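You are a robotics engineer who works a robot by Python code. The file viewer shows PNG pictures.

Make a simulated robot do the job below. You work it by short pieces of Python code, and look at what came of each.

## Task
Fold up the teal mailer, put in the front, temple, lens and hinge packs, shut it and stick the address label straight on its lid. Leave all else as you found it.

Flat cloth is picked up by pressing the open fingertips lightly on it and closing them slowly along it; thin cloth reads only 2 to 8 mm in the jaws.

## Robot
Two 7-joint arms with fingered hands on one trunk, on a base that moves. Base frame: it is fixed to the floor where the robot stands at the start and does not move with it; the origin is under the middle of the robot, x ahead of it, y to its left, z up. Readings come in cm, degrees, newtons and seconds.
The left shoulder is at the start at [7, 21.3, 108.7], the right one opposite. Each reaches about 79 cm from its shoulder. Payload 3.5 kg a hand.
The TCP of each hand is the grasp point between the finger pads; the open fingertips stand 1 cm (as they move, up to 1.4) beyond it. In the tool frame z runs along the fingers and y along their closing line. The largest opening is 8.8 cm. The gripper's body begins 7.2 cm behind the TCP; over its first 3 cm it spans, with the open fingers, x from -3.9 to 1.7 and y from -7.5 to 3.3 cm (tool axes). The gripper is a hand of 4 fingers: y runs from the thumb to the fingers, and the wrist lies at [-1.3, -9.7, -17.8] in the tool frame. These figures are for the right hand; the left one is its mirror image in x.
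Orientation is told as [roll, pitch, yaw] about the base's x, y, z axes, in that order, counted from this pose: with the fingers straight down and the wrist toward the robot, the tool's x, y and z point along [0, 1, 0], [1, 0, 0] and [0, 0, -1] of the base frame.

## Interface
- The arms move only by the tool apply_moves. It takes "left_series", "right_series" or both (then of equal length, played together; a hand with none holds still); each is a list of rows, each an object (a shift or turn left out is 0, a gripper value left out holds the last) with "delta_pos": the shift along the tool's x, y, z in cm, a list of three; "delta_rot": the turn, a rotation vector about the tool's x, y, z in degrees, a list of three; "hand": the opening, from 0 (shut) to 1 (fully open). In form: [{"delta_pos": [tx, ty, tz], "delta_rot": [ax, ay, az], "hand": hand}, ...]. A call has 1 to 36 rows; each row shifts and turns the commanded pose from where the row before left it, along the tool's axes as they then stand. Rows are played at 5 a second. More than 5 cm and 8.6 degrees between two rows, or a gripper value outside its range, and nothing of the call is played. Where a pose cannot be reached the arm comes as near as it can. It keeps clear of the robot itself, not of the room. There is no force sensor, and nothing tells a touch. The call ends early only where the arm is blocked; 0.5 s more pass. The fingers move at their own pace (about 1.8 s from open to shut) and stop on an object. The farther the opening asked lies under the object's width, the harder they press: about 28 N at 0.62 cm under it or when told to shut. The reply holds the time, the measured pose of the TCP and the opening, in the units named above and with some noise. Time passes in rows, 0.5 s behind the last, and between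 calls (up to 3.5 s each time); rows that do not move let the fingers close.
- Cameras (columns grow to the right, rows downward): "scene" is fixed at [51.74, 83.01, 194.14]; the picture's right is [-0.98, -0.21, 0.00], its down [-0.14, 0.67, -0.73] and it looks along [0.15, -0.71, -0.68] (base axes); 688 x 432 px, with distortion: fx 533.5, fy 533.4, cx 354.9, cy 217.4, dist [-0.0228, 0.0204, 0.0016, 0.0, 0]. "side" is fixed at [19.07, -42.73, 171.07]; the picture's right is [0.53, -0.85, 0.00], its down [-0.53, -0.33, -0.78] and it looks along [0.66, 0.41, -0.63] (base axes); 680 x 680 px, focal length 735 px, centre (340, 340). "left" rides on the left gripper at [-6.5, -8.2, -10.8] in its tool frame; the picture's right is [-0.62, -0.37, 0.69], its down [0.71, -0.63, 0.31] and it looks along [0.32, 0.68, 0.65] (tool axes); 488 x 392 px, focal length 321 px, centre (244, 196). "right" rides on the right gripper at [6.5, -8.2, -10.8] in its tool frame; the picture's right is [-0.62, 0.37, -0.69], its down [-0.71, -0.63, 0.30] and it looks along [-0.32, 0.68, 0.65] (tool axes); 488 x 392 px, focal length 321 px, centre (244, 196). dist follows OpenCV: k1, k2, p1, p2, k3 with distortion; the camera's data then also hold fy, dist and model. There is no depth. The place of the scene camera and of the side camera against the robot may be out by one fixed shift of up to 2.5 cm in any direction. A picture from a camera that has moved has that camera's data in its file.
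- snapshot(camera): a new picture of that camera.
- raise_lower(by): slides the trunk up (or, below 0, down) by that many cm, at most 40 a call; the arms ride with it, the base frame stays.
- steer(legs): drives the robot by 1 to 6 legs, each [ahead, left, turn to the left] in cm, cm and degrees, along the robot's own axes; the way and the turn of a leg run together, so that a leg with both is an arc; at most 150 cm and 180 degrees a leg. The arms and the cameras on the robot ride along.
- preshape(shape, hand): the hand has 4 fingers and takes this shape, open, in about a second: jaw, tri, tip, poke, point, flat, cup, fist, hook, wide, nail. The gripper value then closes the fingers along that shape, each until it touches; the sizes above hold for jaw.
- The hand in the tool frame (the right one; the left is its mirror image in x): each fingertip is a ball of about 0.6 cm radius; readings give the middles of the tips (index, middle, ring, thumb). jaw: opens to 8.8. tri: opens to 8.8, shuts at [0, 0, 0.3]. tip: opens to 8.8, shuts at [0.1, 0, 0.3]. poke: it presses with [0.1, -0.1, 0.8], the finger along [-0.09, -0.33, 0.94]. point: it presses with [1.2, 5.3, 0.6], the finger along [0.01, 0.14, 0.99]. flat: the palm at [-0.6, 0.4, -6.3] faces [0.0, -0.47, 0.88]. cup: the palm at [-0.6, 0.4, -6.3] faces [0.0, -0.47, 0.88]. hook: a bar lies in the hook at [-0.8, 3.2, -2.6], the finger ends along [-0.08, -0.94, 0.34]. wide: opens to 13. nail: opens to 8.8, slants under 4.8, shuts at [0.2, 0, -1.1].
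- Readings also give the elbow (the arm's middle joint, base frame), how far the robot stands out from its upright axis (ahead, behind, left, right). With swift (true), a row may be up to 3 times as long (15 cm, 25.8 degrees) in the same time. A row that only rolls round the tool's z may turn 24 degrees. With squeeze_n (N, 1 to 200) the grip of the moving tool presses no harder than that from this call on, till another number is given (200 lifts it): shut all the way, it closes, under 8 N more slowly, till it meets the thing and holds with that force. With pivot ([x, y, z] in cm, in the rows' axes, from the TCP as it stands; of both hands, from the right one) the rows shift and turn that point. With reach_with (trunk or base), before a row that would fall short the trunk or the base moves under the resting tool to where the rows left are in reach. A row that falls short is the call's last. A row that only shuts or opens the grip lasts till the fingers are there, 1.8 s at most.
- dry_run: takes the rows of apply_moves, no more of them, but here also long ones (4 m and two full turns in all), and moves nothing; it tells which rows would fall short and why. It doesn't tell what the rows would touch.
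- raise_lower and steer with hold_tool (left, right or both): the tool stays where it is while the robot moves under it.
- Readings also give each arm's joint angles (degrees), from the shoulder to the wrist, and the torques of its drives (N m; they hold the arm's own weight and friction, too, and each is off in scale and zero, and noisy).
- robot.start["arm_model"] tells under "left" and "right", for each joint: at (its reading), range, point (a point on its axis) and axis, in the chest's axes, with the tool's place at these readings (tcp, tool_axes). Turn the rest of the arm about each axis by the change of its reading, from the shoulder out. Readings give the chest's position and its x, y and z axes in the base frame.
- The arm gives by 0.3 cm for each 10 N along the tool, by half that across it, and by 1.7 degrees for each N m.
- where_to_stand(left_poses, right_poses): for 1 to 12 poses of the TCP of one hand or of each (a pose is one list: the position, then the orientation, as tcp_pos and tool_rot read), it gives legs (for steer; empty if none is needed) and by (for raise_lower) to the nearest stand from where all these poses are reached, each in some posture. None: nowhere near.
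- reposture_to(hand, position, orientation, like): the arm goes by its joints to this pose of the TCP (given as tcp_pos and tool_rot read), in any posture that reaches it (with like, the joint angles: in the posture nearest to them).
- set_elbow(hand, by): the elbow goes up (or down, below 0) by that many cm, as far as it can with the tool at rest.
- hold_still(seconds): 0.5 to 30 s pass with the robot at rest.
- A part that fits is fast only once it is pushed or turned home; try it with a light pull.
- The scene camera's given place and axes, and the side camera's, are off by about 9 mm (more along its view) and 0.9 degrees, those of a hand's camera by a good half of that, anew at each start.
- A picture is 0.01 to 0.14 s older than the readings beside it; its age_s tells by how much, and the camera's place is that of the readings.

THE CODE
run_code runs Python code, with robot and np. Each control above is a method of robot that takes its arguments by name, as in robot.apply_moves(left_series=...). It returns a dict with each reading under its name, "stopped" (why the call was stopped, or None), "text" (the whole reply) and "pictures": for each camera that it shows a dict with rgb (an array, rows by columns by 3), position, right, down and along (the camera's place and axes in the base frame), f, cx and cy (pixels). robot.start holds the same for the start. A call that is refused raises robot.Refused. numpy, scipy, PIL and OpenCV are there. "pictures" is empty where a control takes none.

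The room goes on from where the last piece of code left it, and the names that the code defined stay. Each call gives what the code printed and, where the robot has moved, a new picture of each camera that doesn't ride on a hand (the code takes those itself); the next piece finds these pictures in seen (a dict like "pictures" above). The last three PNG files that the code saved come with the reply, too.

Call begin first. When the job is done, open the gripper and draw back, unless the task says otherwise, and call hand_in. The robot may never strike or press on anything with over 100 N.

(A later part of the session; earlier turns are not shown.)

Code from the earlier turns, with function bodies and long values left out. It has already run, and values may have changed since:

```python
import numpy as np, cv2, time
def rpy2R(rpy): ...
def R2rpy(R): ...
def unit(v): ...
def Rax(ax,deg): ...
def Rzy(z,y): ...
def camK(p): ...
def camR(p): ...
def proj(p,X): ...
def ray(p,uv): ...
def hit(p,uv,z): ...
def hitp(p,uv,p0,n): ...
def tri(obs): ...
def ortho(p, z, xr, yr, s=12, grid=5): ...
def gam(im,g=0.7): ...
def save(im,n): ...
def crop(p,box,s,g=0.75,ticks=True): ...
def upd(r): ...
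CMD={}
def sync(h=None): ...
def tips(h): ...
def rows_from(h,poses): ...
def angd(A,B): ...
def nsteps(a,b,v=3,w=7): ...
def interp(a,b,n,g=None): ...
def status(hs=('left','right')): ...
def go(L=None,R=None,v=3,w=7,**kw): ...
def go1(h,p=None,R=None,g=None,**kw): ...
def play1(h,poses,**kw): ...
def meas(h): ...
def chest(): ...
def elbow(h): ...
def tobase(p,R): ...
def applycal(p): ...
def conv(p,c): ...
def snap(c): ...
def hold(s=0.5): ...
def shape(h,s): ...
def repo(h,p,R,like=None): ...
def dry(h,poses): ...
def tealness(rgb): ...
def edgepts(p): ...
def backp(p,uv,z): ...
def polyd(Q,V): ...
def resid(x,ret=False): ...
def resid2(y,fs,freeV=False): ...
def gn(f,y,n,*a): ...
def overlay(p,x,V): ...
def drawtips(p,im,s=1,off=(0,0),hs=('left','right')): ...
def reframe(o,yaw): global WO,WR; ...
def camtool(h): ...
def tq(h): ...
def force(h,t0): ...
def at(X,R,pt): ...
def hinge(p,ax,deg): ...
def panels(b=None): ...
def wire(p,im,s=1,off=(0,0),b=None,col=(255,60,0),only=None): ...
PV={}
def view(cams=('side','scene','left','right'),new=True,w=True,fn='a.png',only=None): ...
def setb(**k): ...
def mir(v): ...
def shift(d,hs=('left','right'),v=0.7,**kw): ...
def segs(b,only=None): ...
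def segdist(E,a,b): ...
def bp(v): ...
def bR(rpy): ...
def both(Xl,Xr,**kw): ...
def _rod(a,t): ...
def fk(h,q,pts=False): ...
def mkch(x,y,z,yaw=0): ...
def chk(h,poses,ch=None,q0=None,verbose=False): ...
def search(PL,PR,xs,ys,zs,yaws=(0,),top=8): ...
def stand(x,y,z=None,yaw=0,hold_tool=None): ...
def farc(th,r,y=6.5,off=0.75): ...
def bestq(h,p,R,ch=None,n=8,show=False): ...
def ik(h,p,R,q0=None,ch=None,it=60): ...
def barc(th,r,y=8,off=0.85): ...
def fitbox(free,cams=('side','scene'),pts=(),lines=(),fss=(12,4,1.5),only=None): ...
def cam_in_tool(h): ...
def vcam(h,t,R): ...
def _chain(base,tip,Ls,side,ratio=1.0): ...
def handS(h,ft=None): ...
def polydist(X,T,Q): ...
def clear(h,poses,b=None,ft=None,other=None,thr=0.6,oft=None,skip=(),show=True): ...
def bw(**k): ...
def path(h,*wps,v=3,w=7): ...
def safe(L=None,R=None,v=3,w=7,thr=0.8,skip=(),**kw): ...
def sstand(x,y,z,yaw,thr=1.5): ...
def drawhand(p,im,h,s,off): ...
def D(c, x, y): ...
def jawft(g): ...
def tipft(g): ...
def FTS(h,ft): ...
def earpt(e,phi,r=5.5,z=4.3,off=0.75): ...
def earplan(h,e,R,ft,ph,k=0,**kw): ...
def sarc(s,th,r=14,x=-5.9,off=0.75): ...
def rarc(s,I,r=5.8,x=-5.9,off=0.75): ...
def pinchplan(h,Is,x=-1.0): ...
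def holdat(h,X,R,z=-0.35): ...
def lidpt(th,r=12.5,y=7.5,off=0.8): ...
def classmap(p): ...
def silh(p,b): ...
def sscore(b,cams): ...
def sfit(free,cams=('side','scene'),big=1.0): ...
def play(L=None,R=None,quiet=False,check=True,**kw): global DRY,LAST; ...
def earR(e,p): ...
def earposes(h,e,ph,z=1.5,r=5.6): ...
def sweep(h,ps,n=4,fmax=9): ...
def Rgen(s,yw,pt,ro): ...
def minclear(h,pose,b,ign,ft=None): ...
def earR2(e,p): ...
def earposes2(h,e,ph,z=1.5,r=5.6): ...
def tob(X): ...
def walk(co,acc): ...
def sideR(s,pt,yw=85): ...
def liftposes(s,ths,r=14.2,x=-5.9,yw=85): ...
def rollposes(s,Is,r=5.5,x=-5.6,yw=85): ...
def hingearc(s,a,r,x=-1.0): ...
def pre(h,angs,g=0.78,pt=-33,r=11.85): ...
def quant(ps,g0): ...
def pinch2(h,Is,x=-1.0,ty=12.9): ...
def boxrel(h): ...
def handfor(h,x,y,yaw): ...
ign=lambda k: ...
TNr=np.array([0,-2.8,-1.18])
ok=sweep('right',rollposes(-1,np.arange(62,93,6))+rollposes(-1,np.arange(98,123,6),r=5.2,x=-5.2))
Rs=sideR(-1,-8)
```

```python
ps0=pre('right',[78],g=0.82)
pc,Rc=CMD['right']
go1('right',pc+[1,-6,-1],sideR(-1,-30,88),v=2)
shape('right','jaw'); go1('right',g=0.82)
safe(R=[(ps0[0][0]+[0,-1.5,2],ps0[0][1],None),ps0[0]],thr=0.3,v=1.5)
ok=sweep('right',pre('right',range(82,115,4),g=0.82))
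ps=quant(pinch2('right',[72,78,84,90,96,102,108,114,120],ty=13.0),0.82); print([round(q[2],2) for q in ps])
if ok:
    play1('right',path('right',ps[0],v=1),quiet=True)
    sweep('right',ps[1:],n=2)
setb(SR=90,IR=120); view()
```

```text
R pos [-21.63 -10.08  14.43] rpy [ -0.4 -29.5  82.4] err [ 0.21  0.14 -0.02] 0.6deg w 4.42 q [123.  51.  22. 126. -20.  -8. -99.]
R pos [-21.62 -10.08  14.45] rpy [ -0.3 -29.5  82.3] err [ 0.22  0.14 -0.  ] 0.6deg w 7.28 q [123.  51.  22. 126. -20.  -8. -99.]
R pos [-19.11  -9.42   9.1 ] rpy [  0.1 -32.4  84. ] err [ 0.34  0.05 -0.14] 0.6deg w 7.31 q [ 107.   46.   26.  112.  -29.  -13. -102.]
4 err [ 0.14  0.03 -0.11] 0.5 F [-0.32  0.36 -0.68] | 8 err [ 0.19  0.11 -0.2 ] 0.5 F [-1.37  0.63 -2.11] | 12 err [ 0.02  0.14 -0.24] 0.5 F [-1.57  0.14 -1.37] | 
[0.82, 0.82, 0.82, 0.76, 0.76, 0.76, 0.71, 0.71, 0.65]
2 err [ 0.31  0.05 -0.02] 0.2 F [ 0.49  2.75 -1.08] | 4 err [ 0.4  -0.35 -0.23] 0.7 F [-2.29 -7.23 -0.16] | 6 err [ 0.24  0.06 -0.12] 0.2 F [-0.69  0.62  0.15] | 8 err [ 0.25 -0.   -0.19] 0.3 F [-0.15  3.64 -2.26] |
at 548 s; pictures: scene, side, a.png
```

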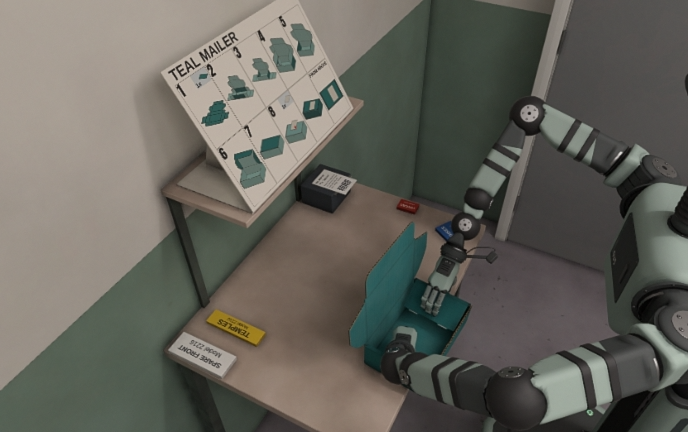

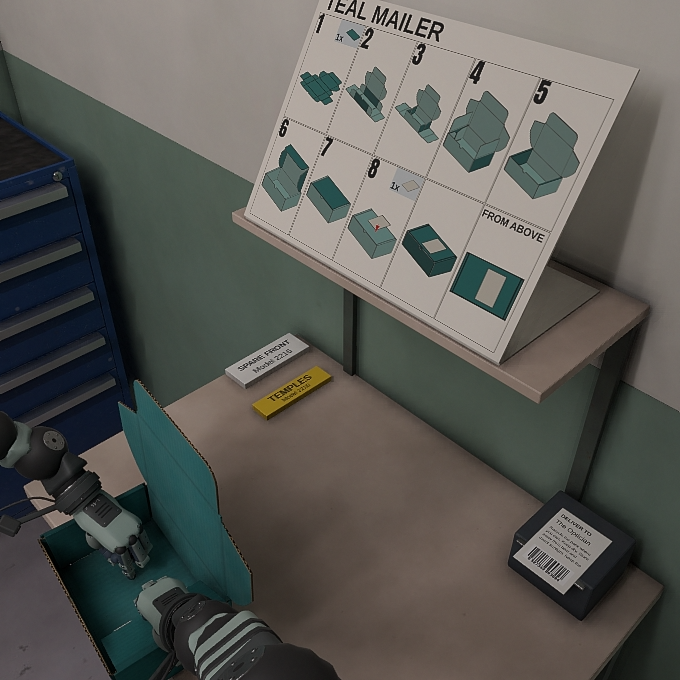

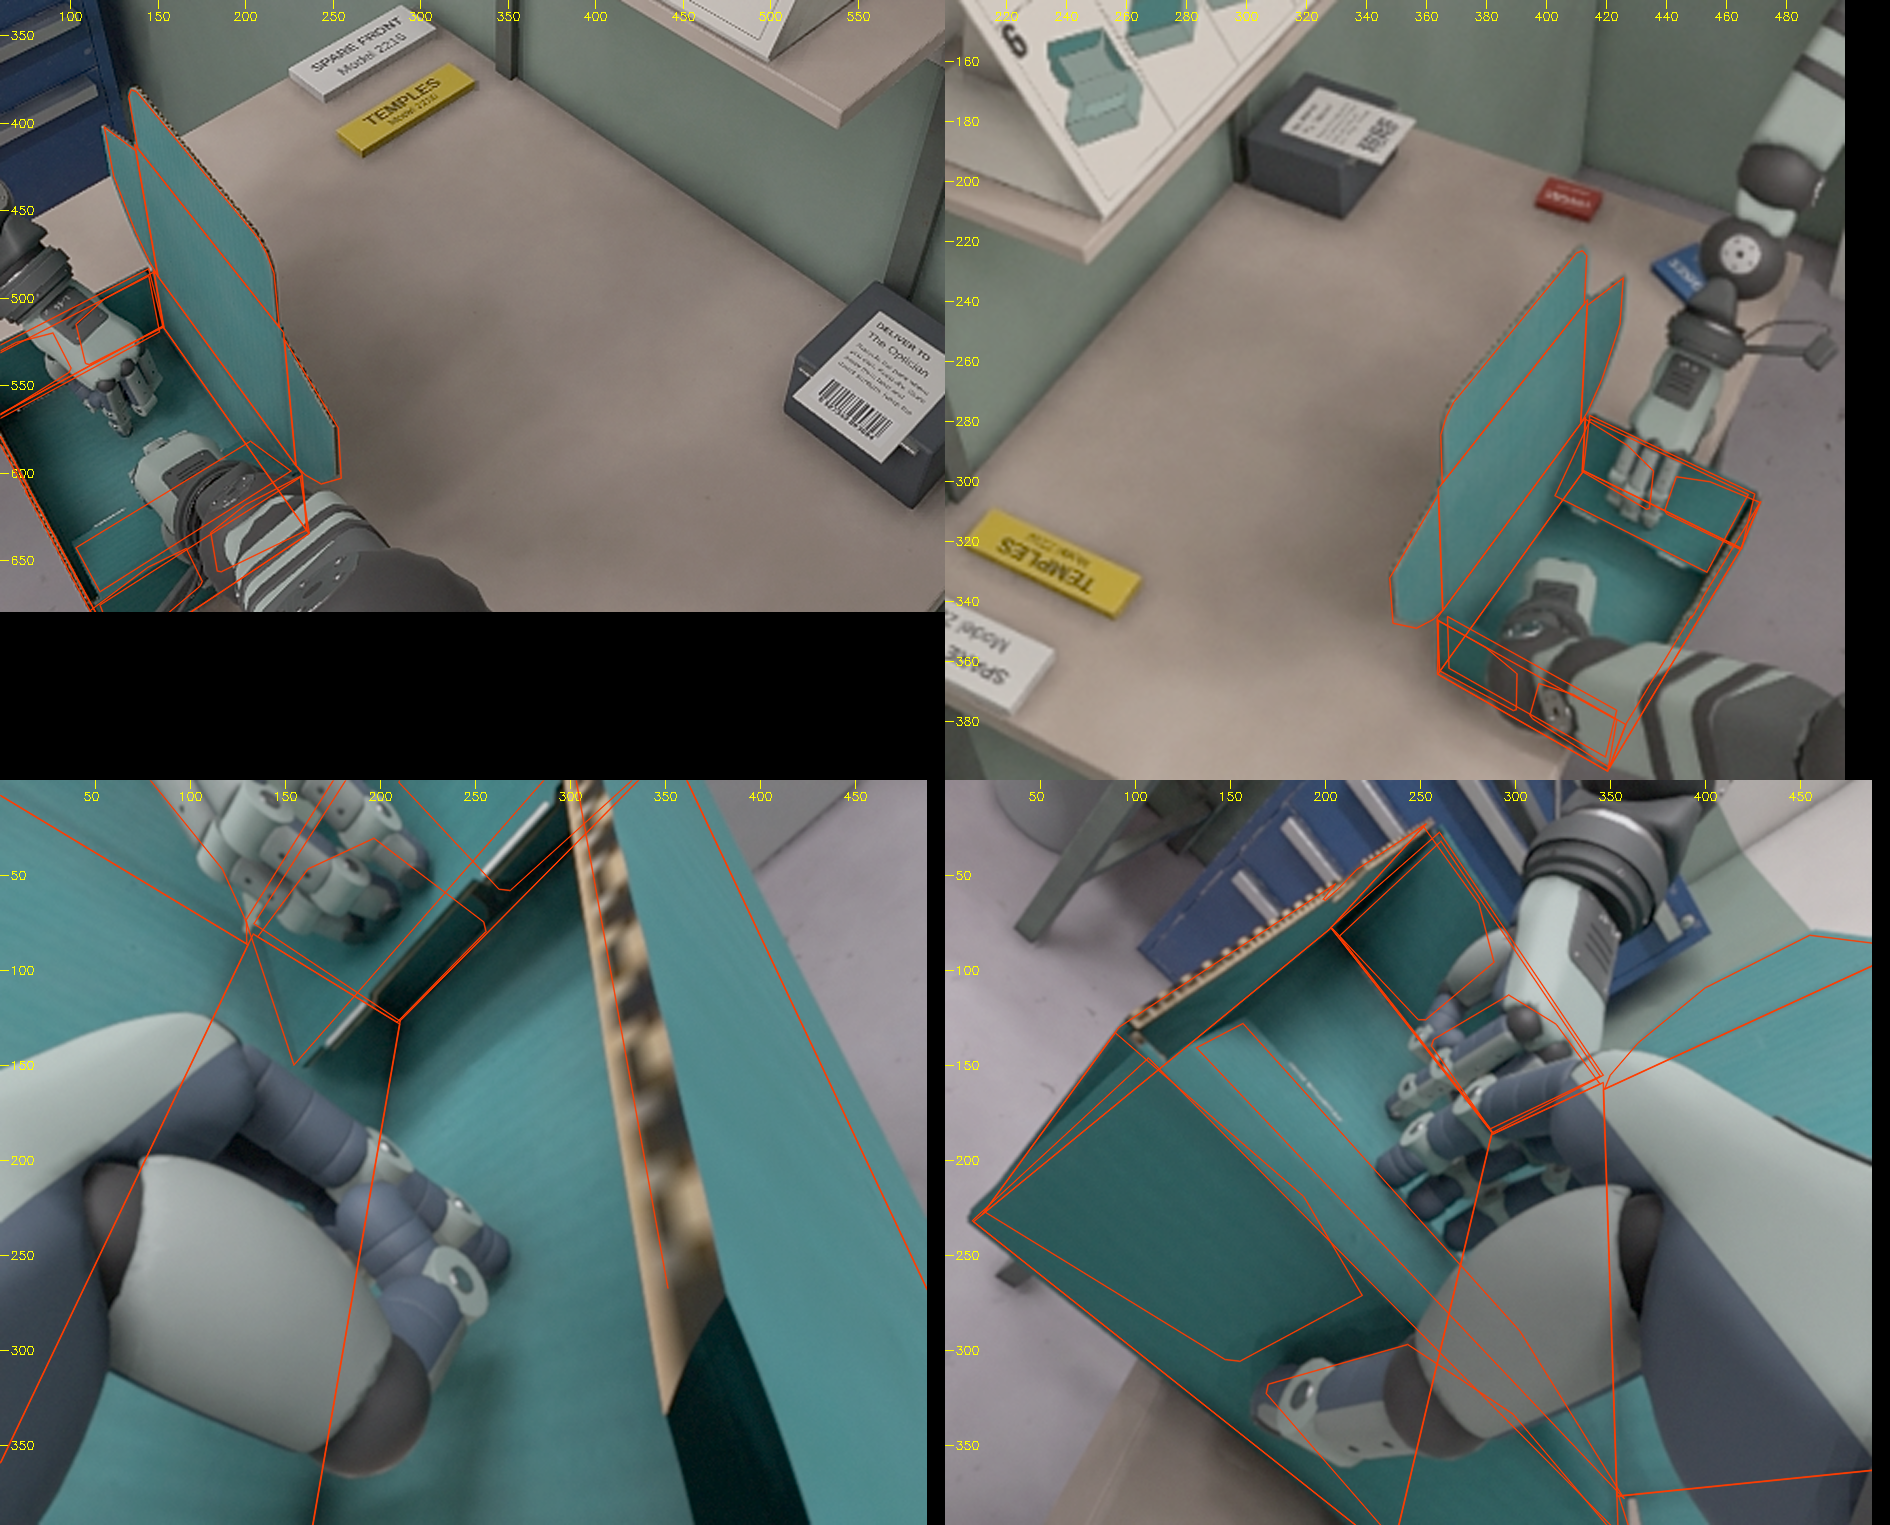

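```python
ps=quant(pinch2('right',[126,132,138,144,150,155,160,165],ty=12.9)+pinch2('right',[169,173,177],ty=12.8),0.65); print([round(q[2],2) for q in ps])
ok=sweep('right',ps,n=2)
if ok:
    Rj=bR([0,0,90])
    go1('right',at(bp([-1,-11.55,2.6]),Rj,[0,0,0.25]),Rj,0.0,v=0.3,squeeze_n=15)
    hold(0.6); status(['right'])
    go1('right',g=0.5); hold(1.0)
setb(SR=90,IR=180,FR=90,BR=90); view()
save(crop(PV['left'],(120,0,330,160),6),'b.png')
```

```text
[0.61, 0.61, 0.53, 0.47, 0.42, 0.37, 0.33, 0.28, 0.23, 0.23, 0.16]
2 err [0.4  0.15 0.01] 0.1 F [-2.29 -0.82  3.32] | 4 err [ 0.4   0.24 -0.05] 0.3 F [-1.89 -1.27  2.43] | 6 err [ 0.34 -0.19 -0.17] 0.6 F [-2.83 -7.34  2.95] | 8 err [ 0.37  0.08 -0.06] 0.3 F [-2.67 -2.54  3.89] | 10 err [0.41 0.32 0.06] 0.4 F [-1.61  0.69  6.35] | 12 err [0.5  0.34 0.19] 0.4 F [0.49 2.03 5.89] | 
R pos [-18.52  -2.79   2.87] rpy [-0.2 -0.3 84.1] err [0.29 0.33 0.19] 0.4deg w 1.85 q [111.  15.  32. 103.  -1.  -2. -77.]
R pos [-18.54  -2.8    2.89] rpy [-0.2 -0.2 84.1] err [0.27 0.31 0.21] 0.3deg w 1.9 q [111.  15.  32. 103.  -1.  -2. -77.]
R pos [-18.51  -3.09   2.4 ] rpy [ 0.   0.3 83.9] err [ 0.3   0.02 -0.28] 0.4deg w 4.3 q [111.  15.  32. 103.  -1.  -2. -77.]
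at 558 s; pictures: scene, side, a.png, b.png
```

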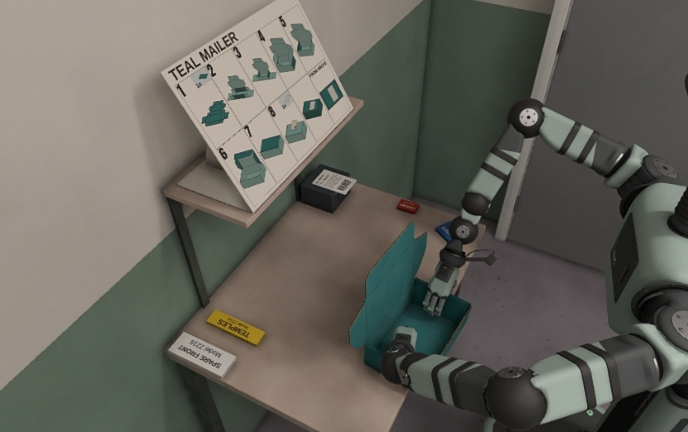

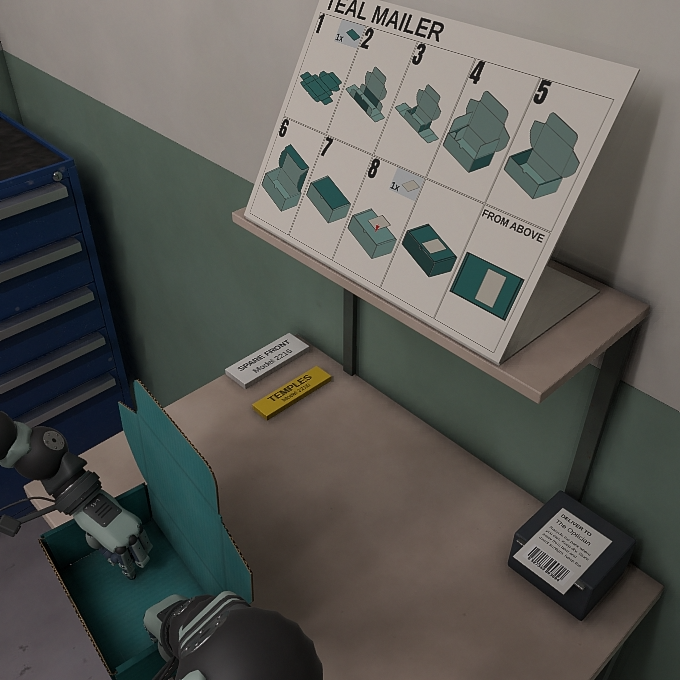

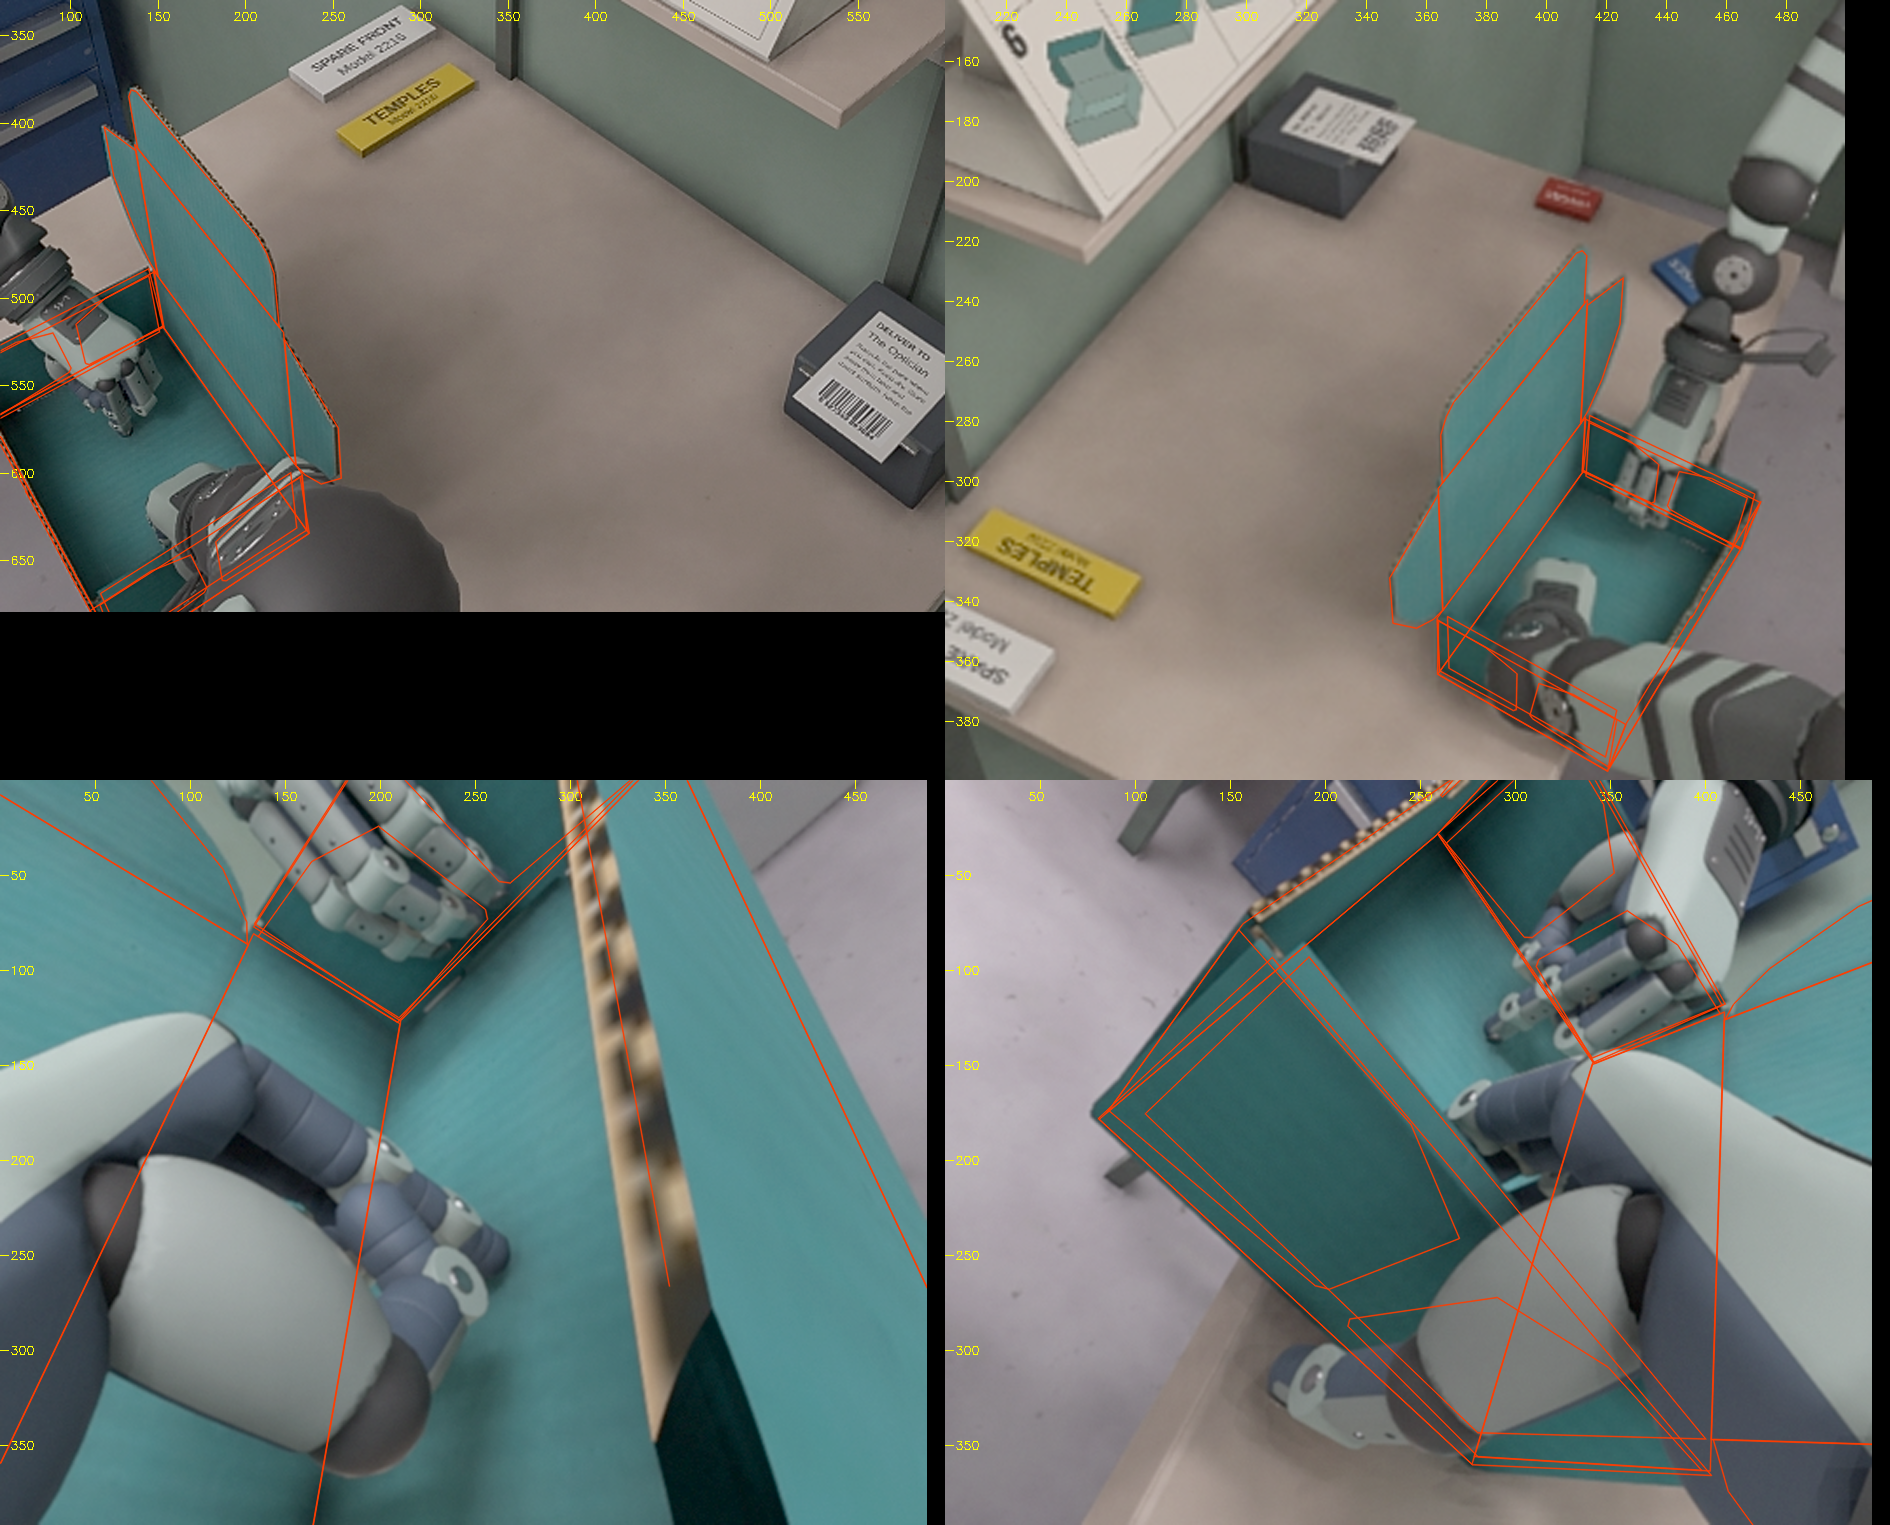

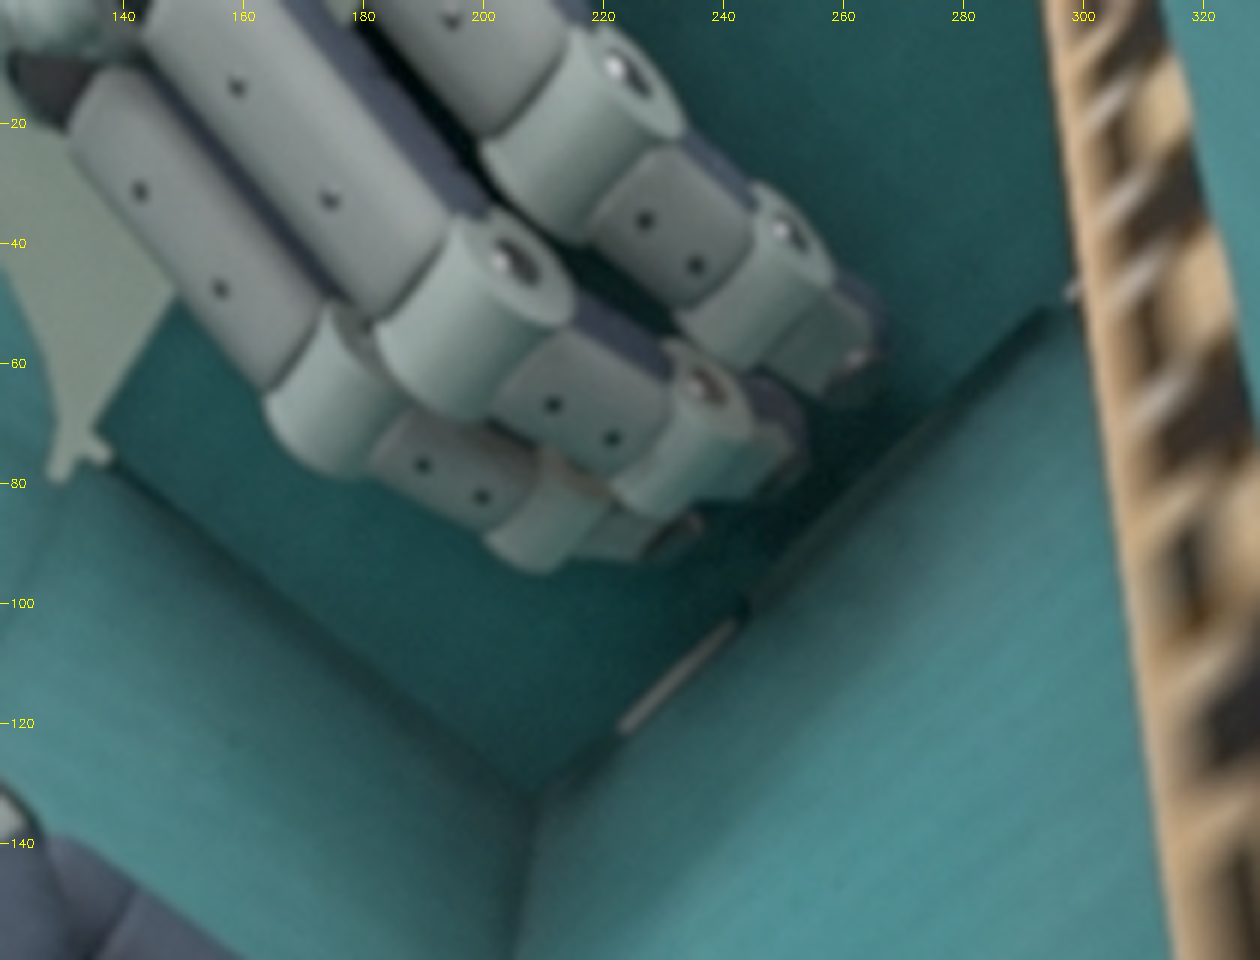

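```python
go1('right',at(bp([-1,-11.65,2.3]),Rj,[0,0,0.25]),Rj,v=0.3,quiet=True)
go1('right',g=0.0,squeeze_n=20); hold(0.8); status(['right'])
print(np.array([tob(t) for t in tips('right')]))
im1=crop(snap('left'),(150,10,330,160),5)
go1('right',g=0.5); hold(1.0)
view()
save(np.hstack([np.array(im1),np.array(crop(PV['left'],(150,10,330,160),5))]),'b.png')
```

```text
R pos [-18.63  -3.35   2.17] rpy [-0.1  0.3 84. ] err [ 0.19 -0.14 -0.21] 0.4deg w 1.93 q [110.  15.  32. 103.  -1.  -2. -78.]
R pos [-18.63  -3.4    2.16] rpy [ 0.   0.3 84. ] err [ 0.18 -0.19 -0.22] 0.4deg w 1.76 q [110.  15.  32. 103.  -1.  -2. -78.]
[[ -1.3  -10.14   1.9 ]
 [  0.09 -10.13   1.95]
 [  1.52 -10.12   2.16]
 [ -0.83 -12.62   2.08]]
R pos [-18.49  -3.3    2.2 ] rpy [-0.1  0.2 83.9] err [ 0.32 -0.09 -0.18] 0.4deg w 4.51 q [110.  15.  32. 103.  -1.  -2. -77.]
at 565 s; pictures: scene, side, a.png, b.png
```

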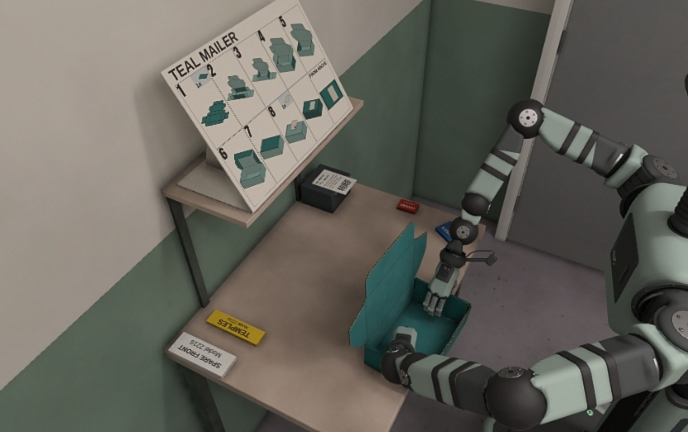

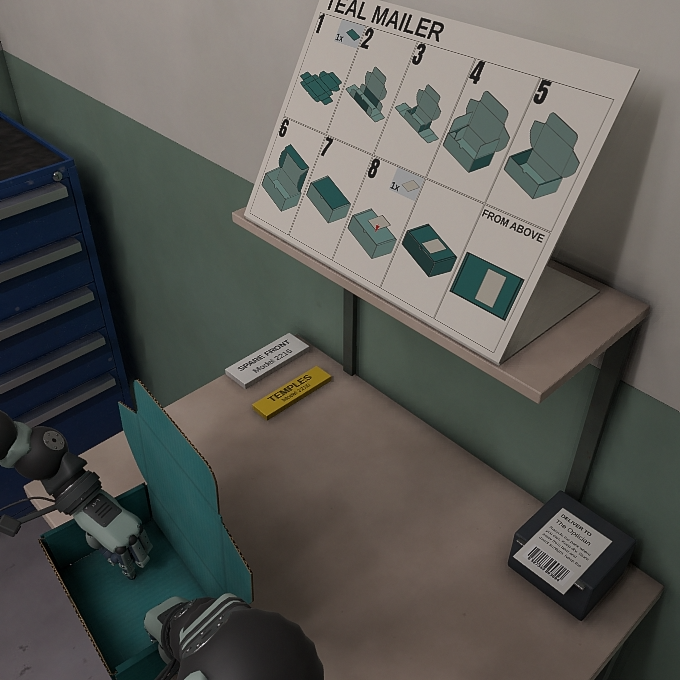

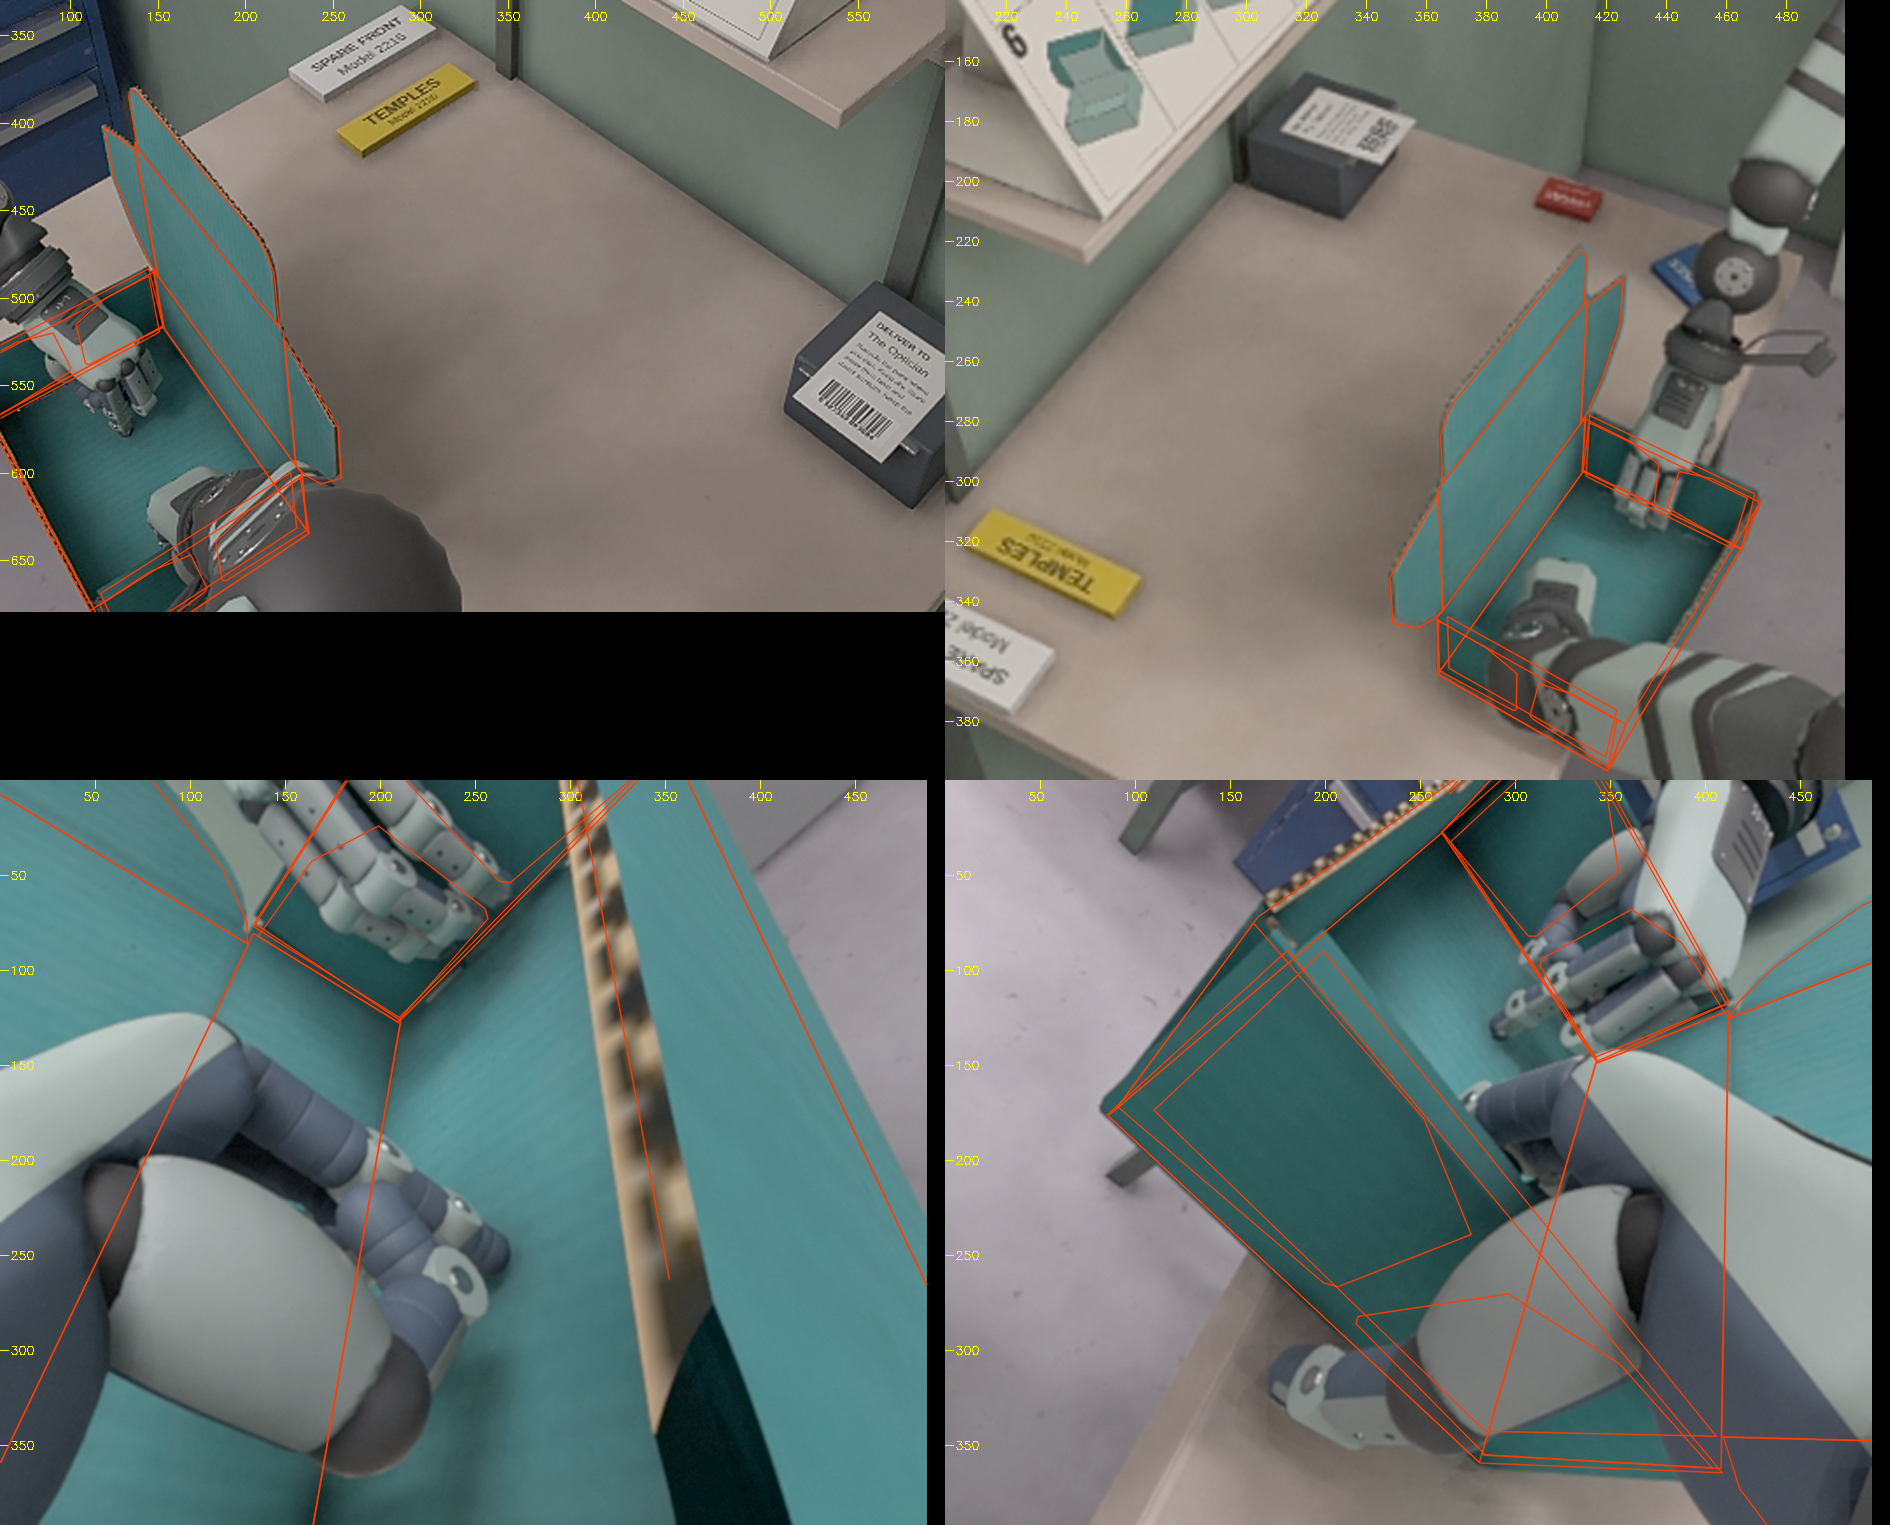

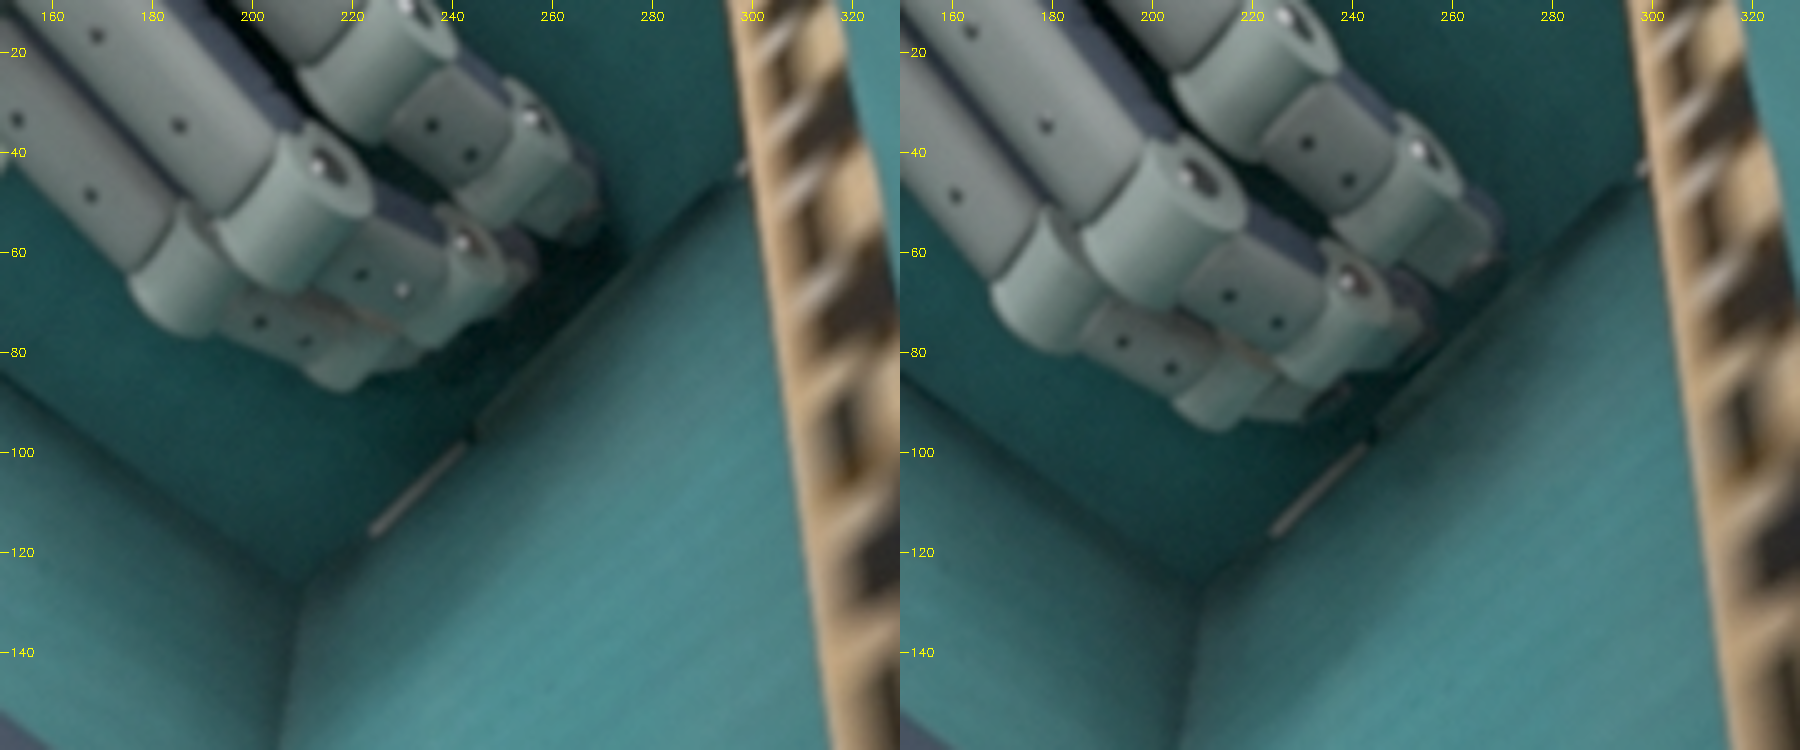

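```python
go1('right',g=0.0,squeeze_n=35); hold(0.8); status(['right'])
print(np.array([tob(t) for t in tips('right')]))
im1=crop(snap('left'),(150,10,330,160),5)
t0=tq('right')
go1('right',at(bp([-1,-11.95,2.3]),Rj,[0,0,0.25]),Rj,v=0.15); print(force('right',t0))
print(np.array([tob(t) for t in tips('right')]))
im2=crop(snap('left'),(150,10,330,160),5)
save(np.hstack([np.array(im1),np.array(im2)]),'b.png')
```

```text
R pos [-18.5   -3.35   2.02] rpy [-0.1  0.4 83.7] err [ 0.32 -0.14 -0.36] 0.7deg w 1.12 q [110.  15.  32. 103.  -1.  -2. -78.]
R pos [-18.5   -3.35   2.03] rpy [-0.1  0.5 83.7] err [ 0.32 -0.14 -0.35] 0.7deg w 1.0 q [110.  16.  32. 103.  -1.  -2. -78.]
[[ -1.4  -10.76   1.82]
 [  0.26 -10.66   1.84]
 [  1.45 -10.59   2.12]
 [ -0.79 -12.34   1.85]]
R pos [-18.61  -3.42   2.04] rpy [-0.1  0.1 84.1] err [ 0.24  0.09 -0.34] 0.2deg w 1.03 q [110.  16.  32. 103.  -1.  -2. -78.]
[-1.8   2.8  -0.12]
[[ -1.06 -10.72   1.9 ]
 [  0.1  -10.61   1.86]
 [  1.54 -10.64   2.13]
 [ -0.72 -12.35   2.03]]
at 569 s; pictures: scene, side, b.png
```

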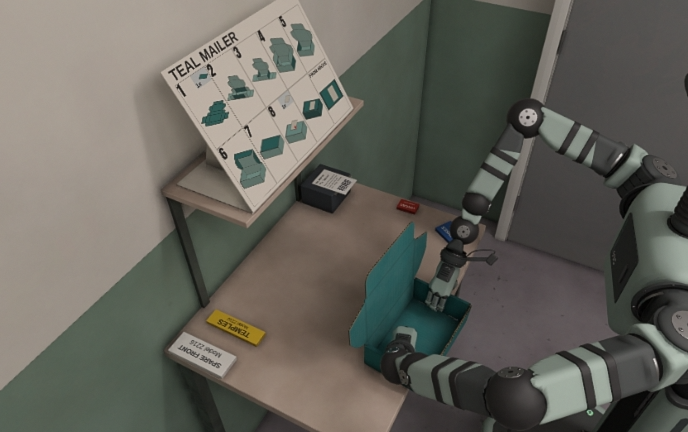

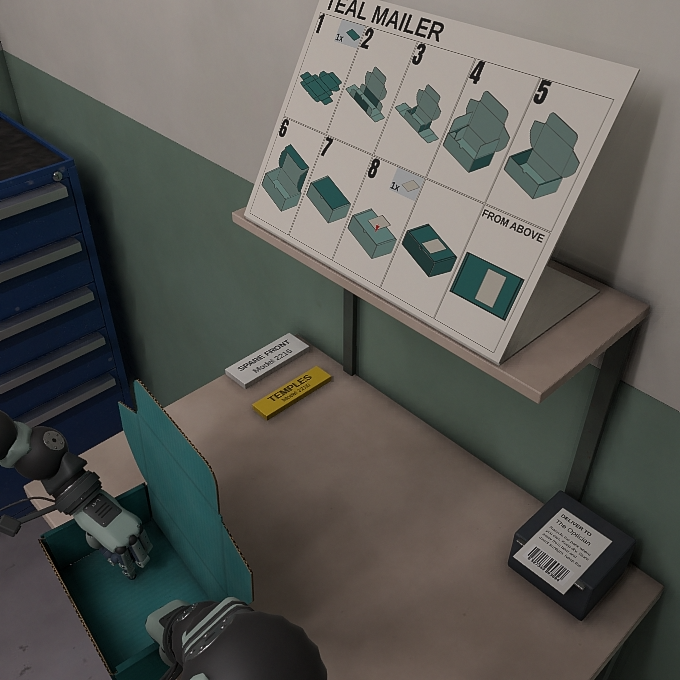

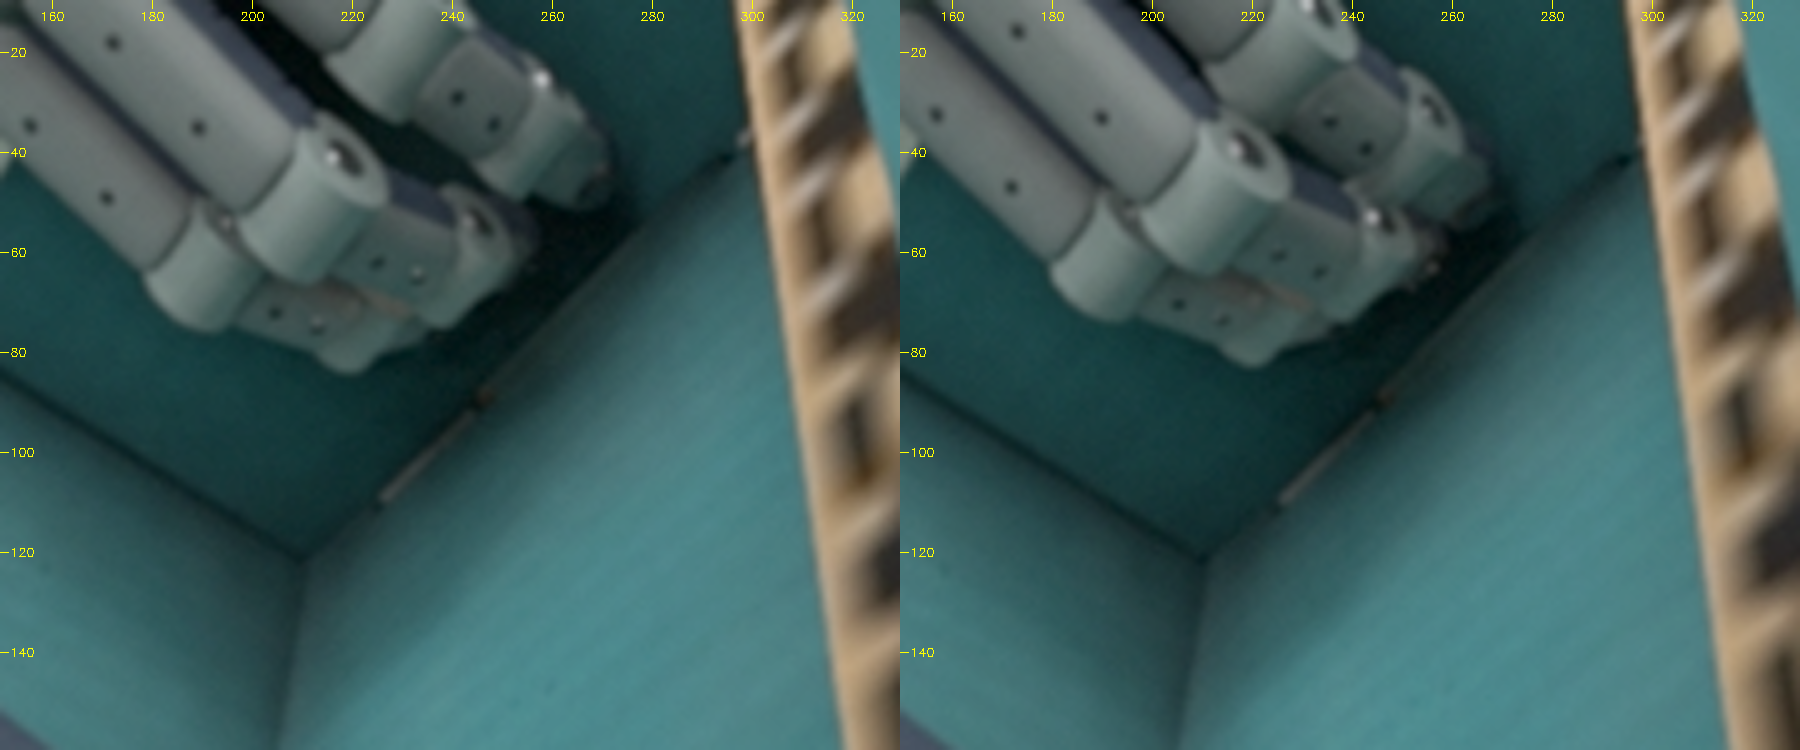

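```python
go1('right',at(bp([-1,-11.6,2.5]),Rj,[0,0,0.25]),Rj,0.5,v=0.3); hold(1.0)
pc,Rc=CMD['right']
go1('right',pc+[0,0,9],Rc,v=2)
setb(F=87)
view()
save(crop(PV['left'],(150,10,330,160),6),'b.png')
```

```text
R pos [-18.5   -3.24   2.39] rpy [-0.1  0.1 84.1] err [ 0.31 -0.08 -0.19] 0.2deg w 1.79 q [110.  15.  32. 103.  -1.  -2. -77.]
R pos [-18.44  -3.17  11.46] rpy [-0.1  0.2 84.1] err [ 0.38 -0.01 -0.12] 0.3deg w 4.45 q [125.  19.  35. 109.   4.  -9. -71.]
at 573 s; pictures: scene, side, a.png, b.png
```

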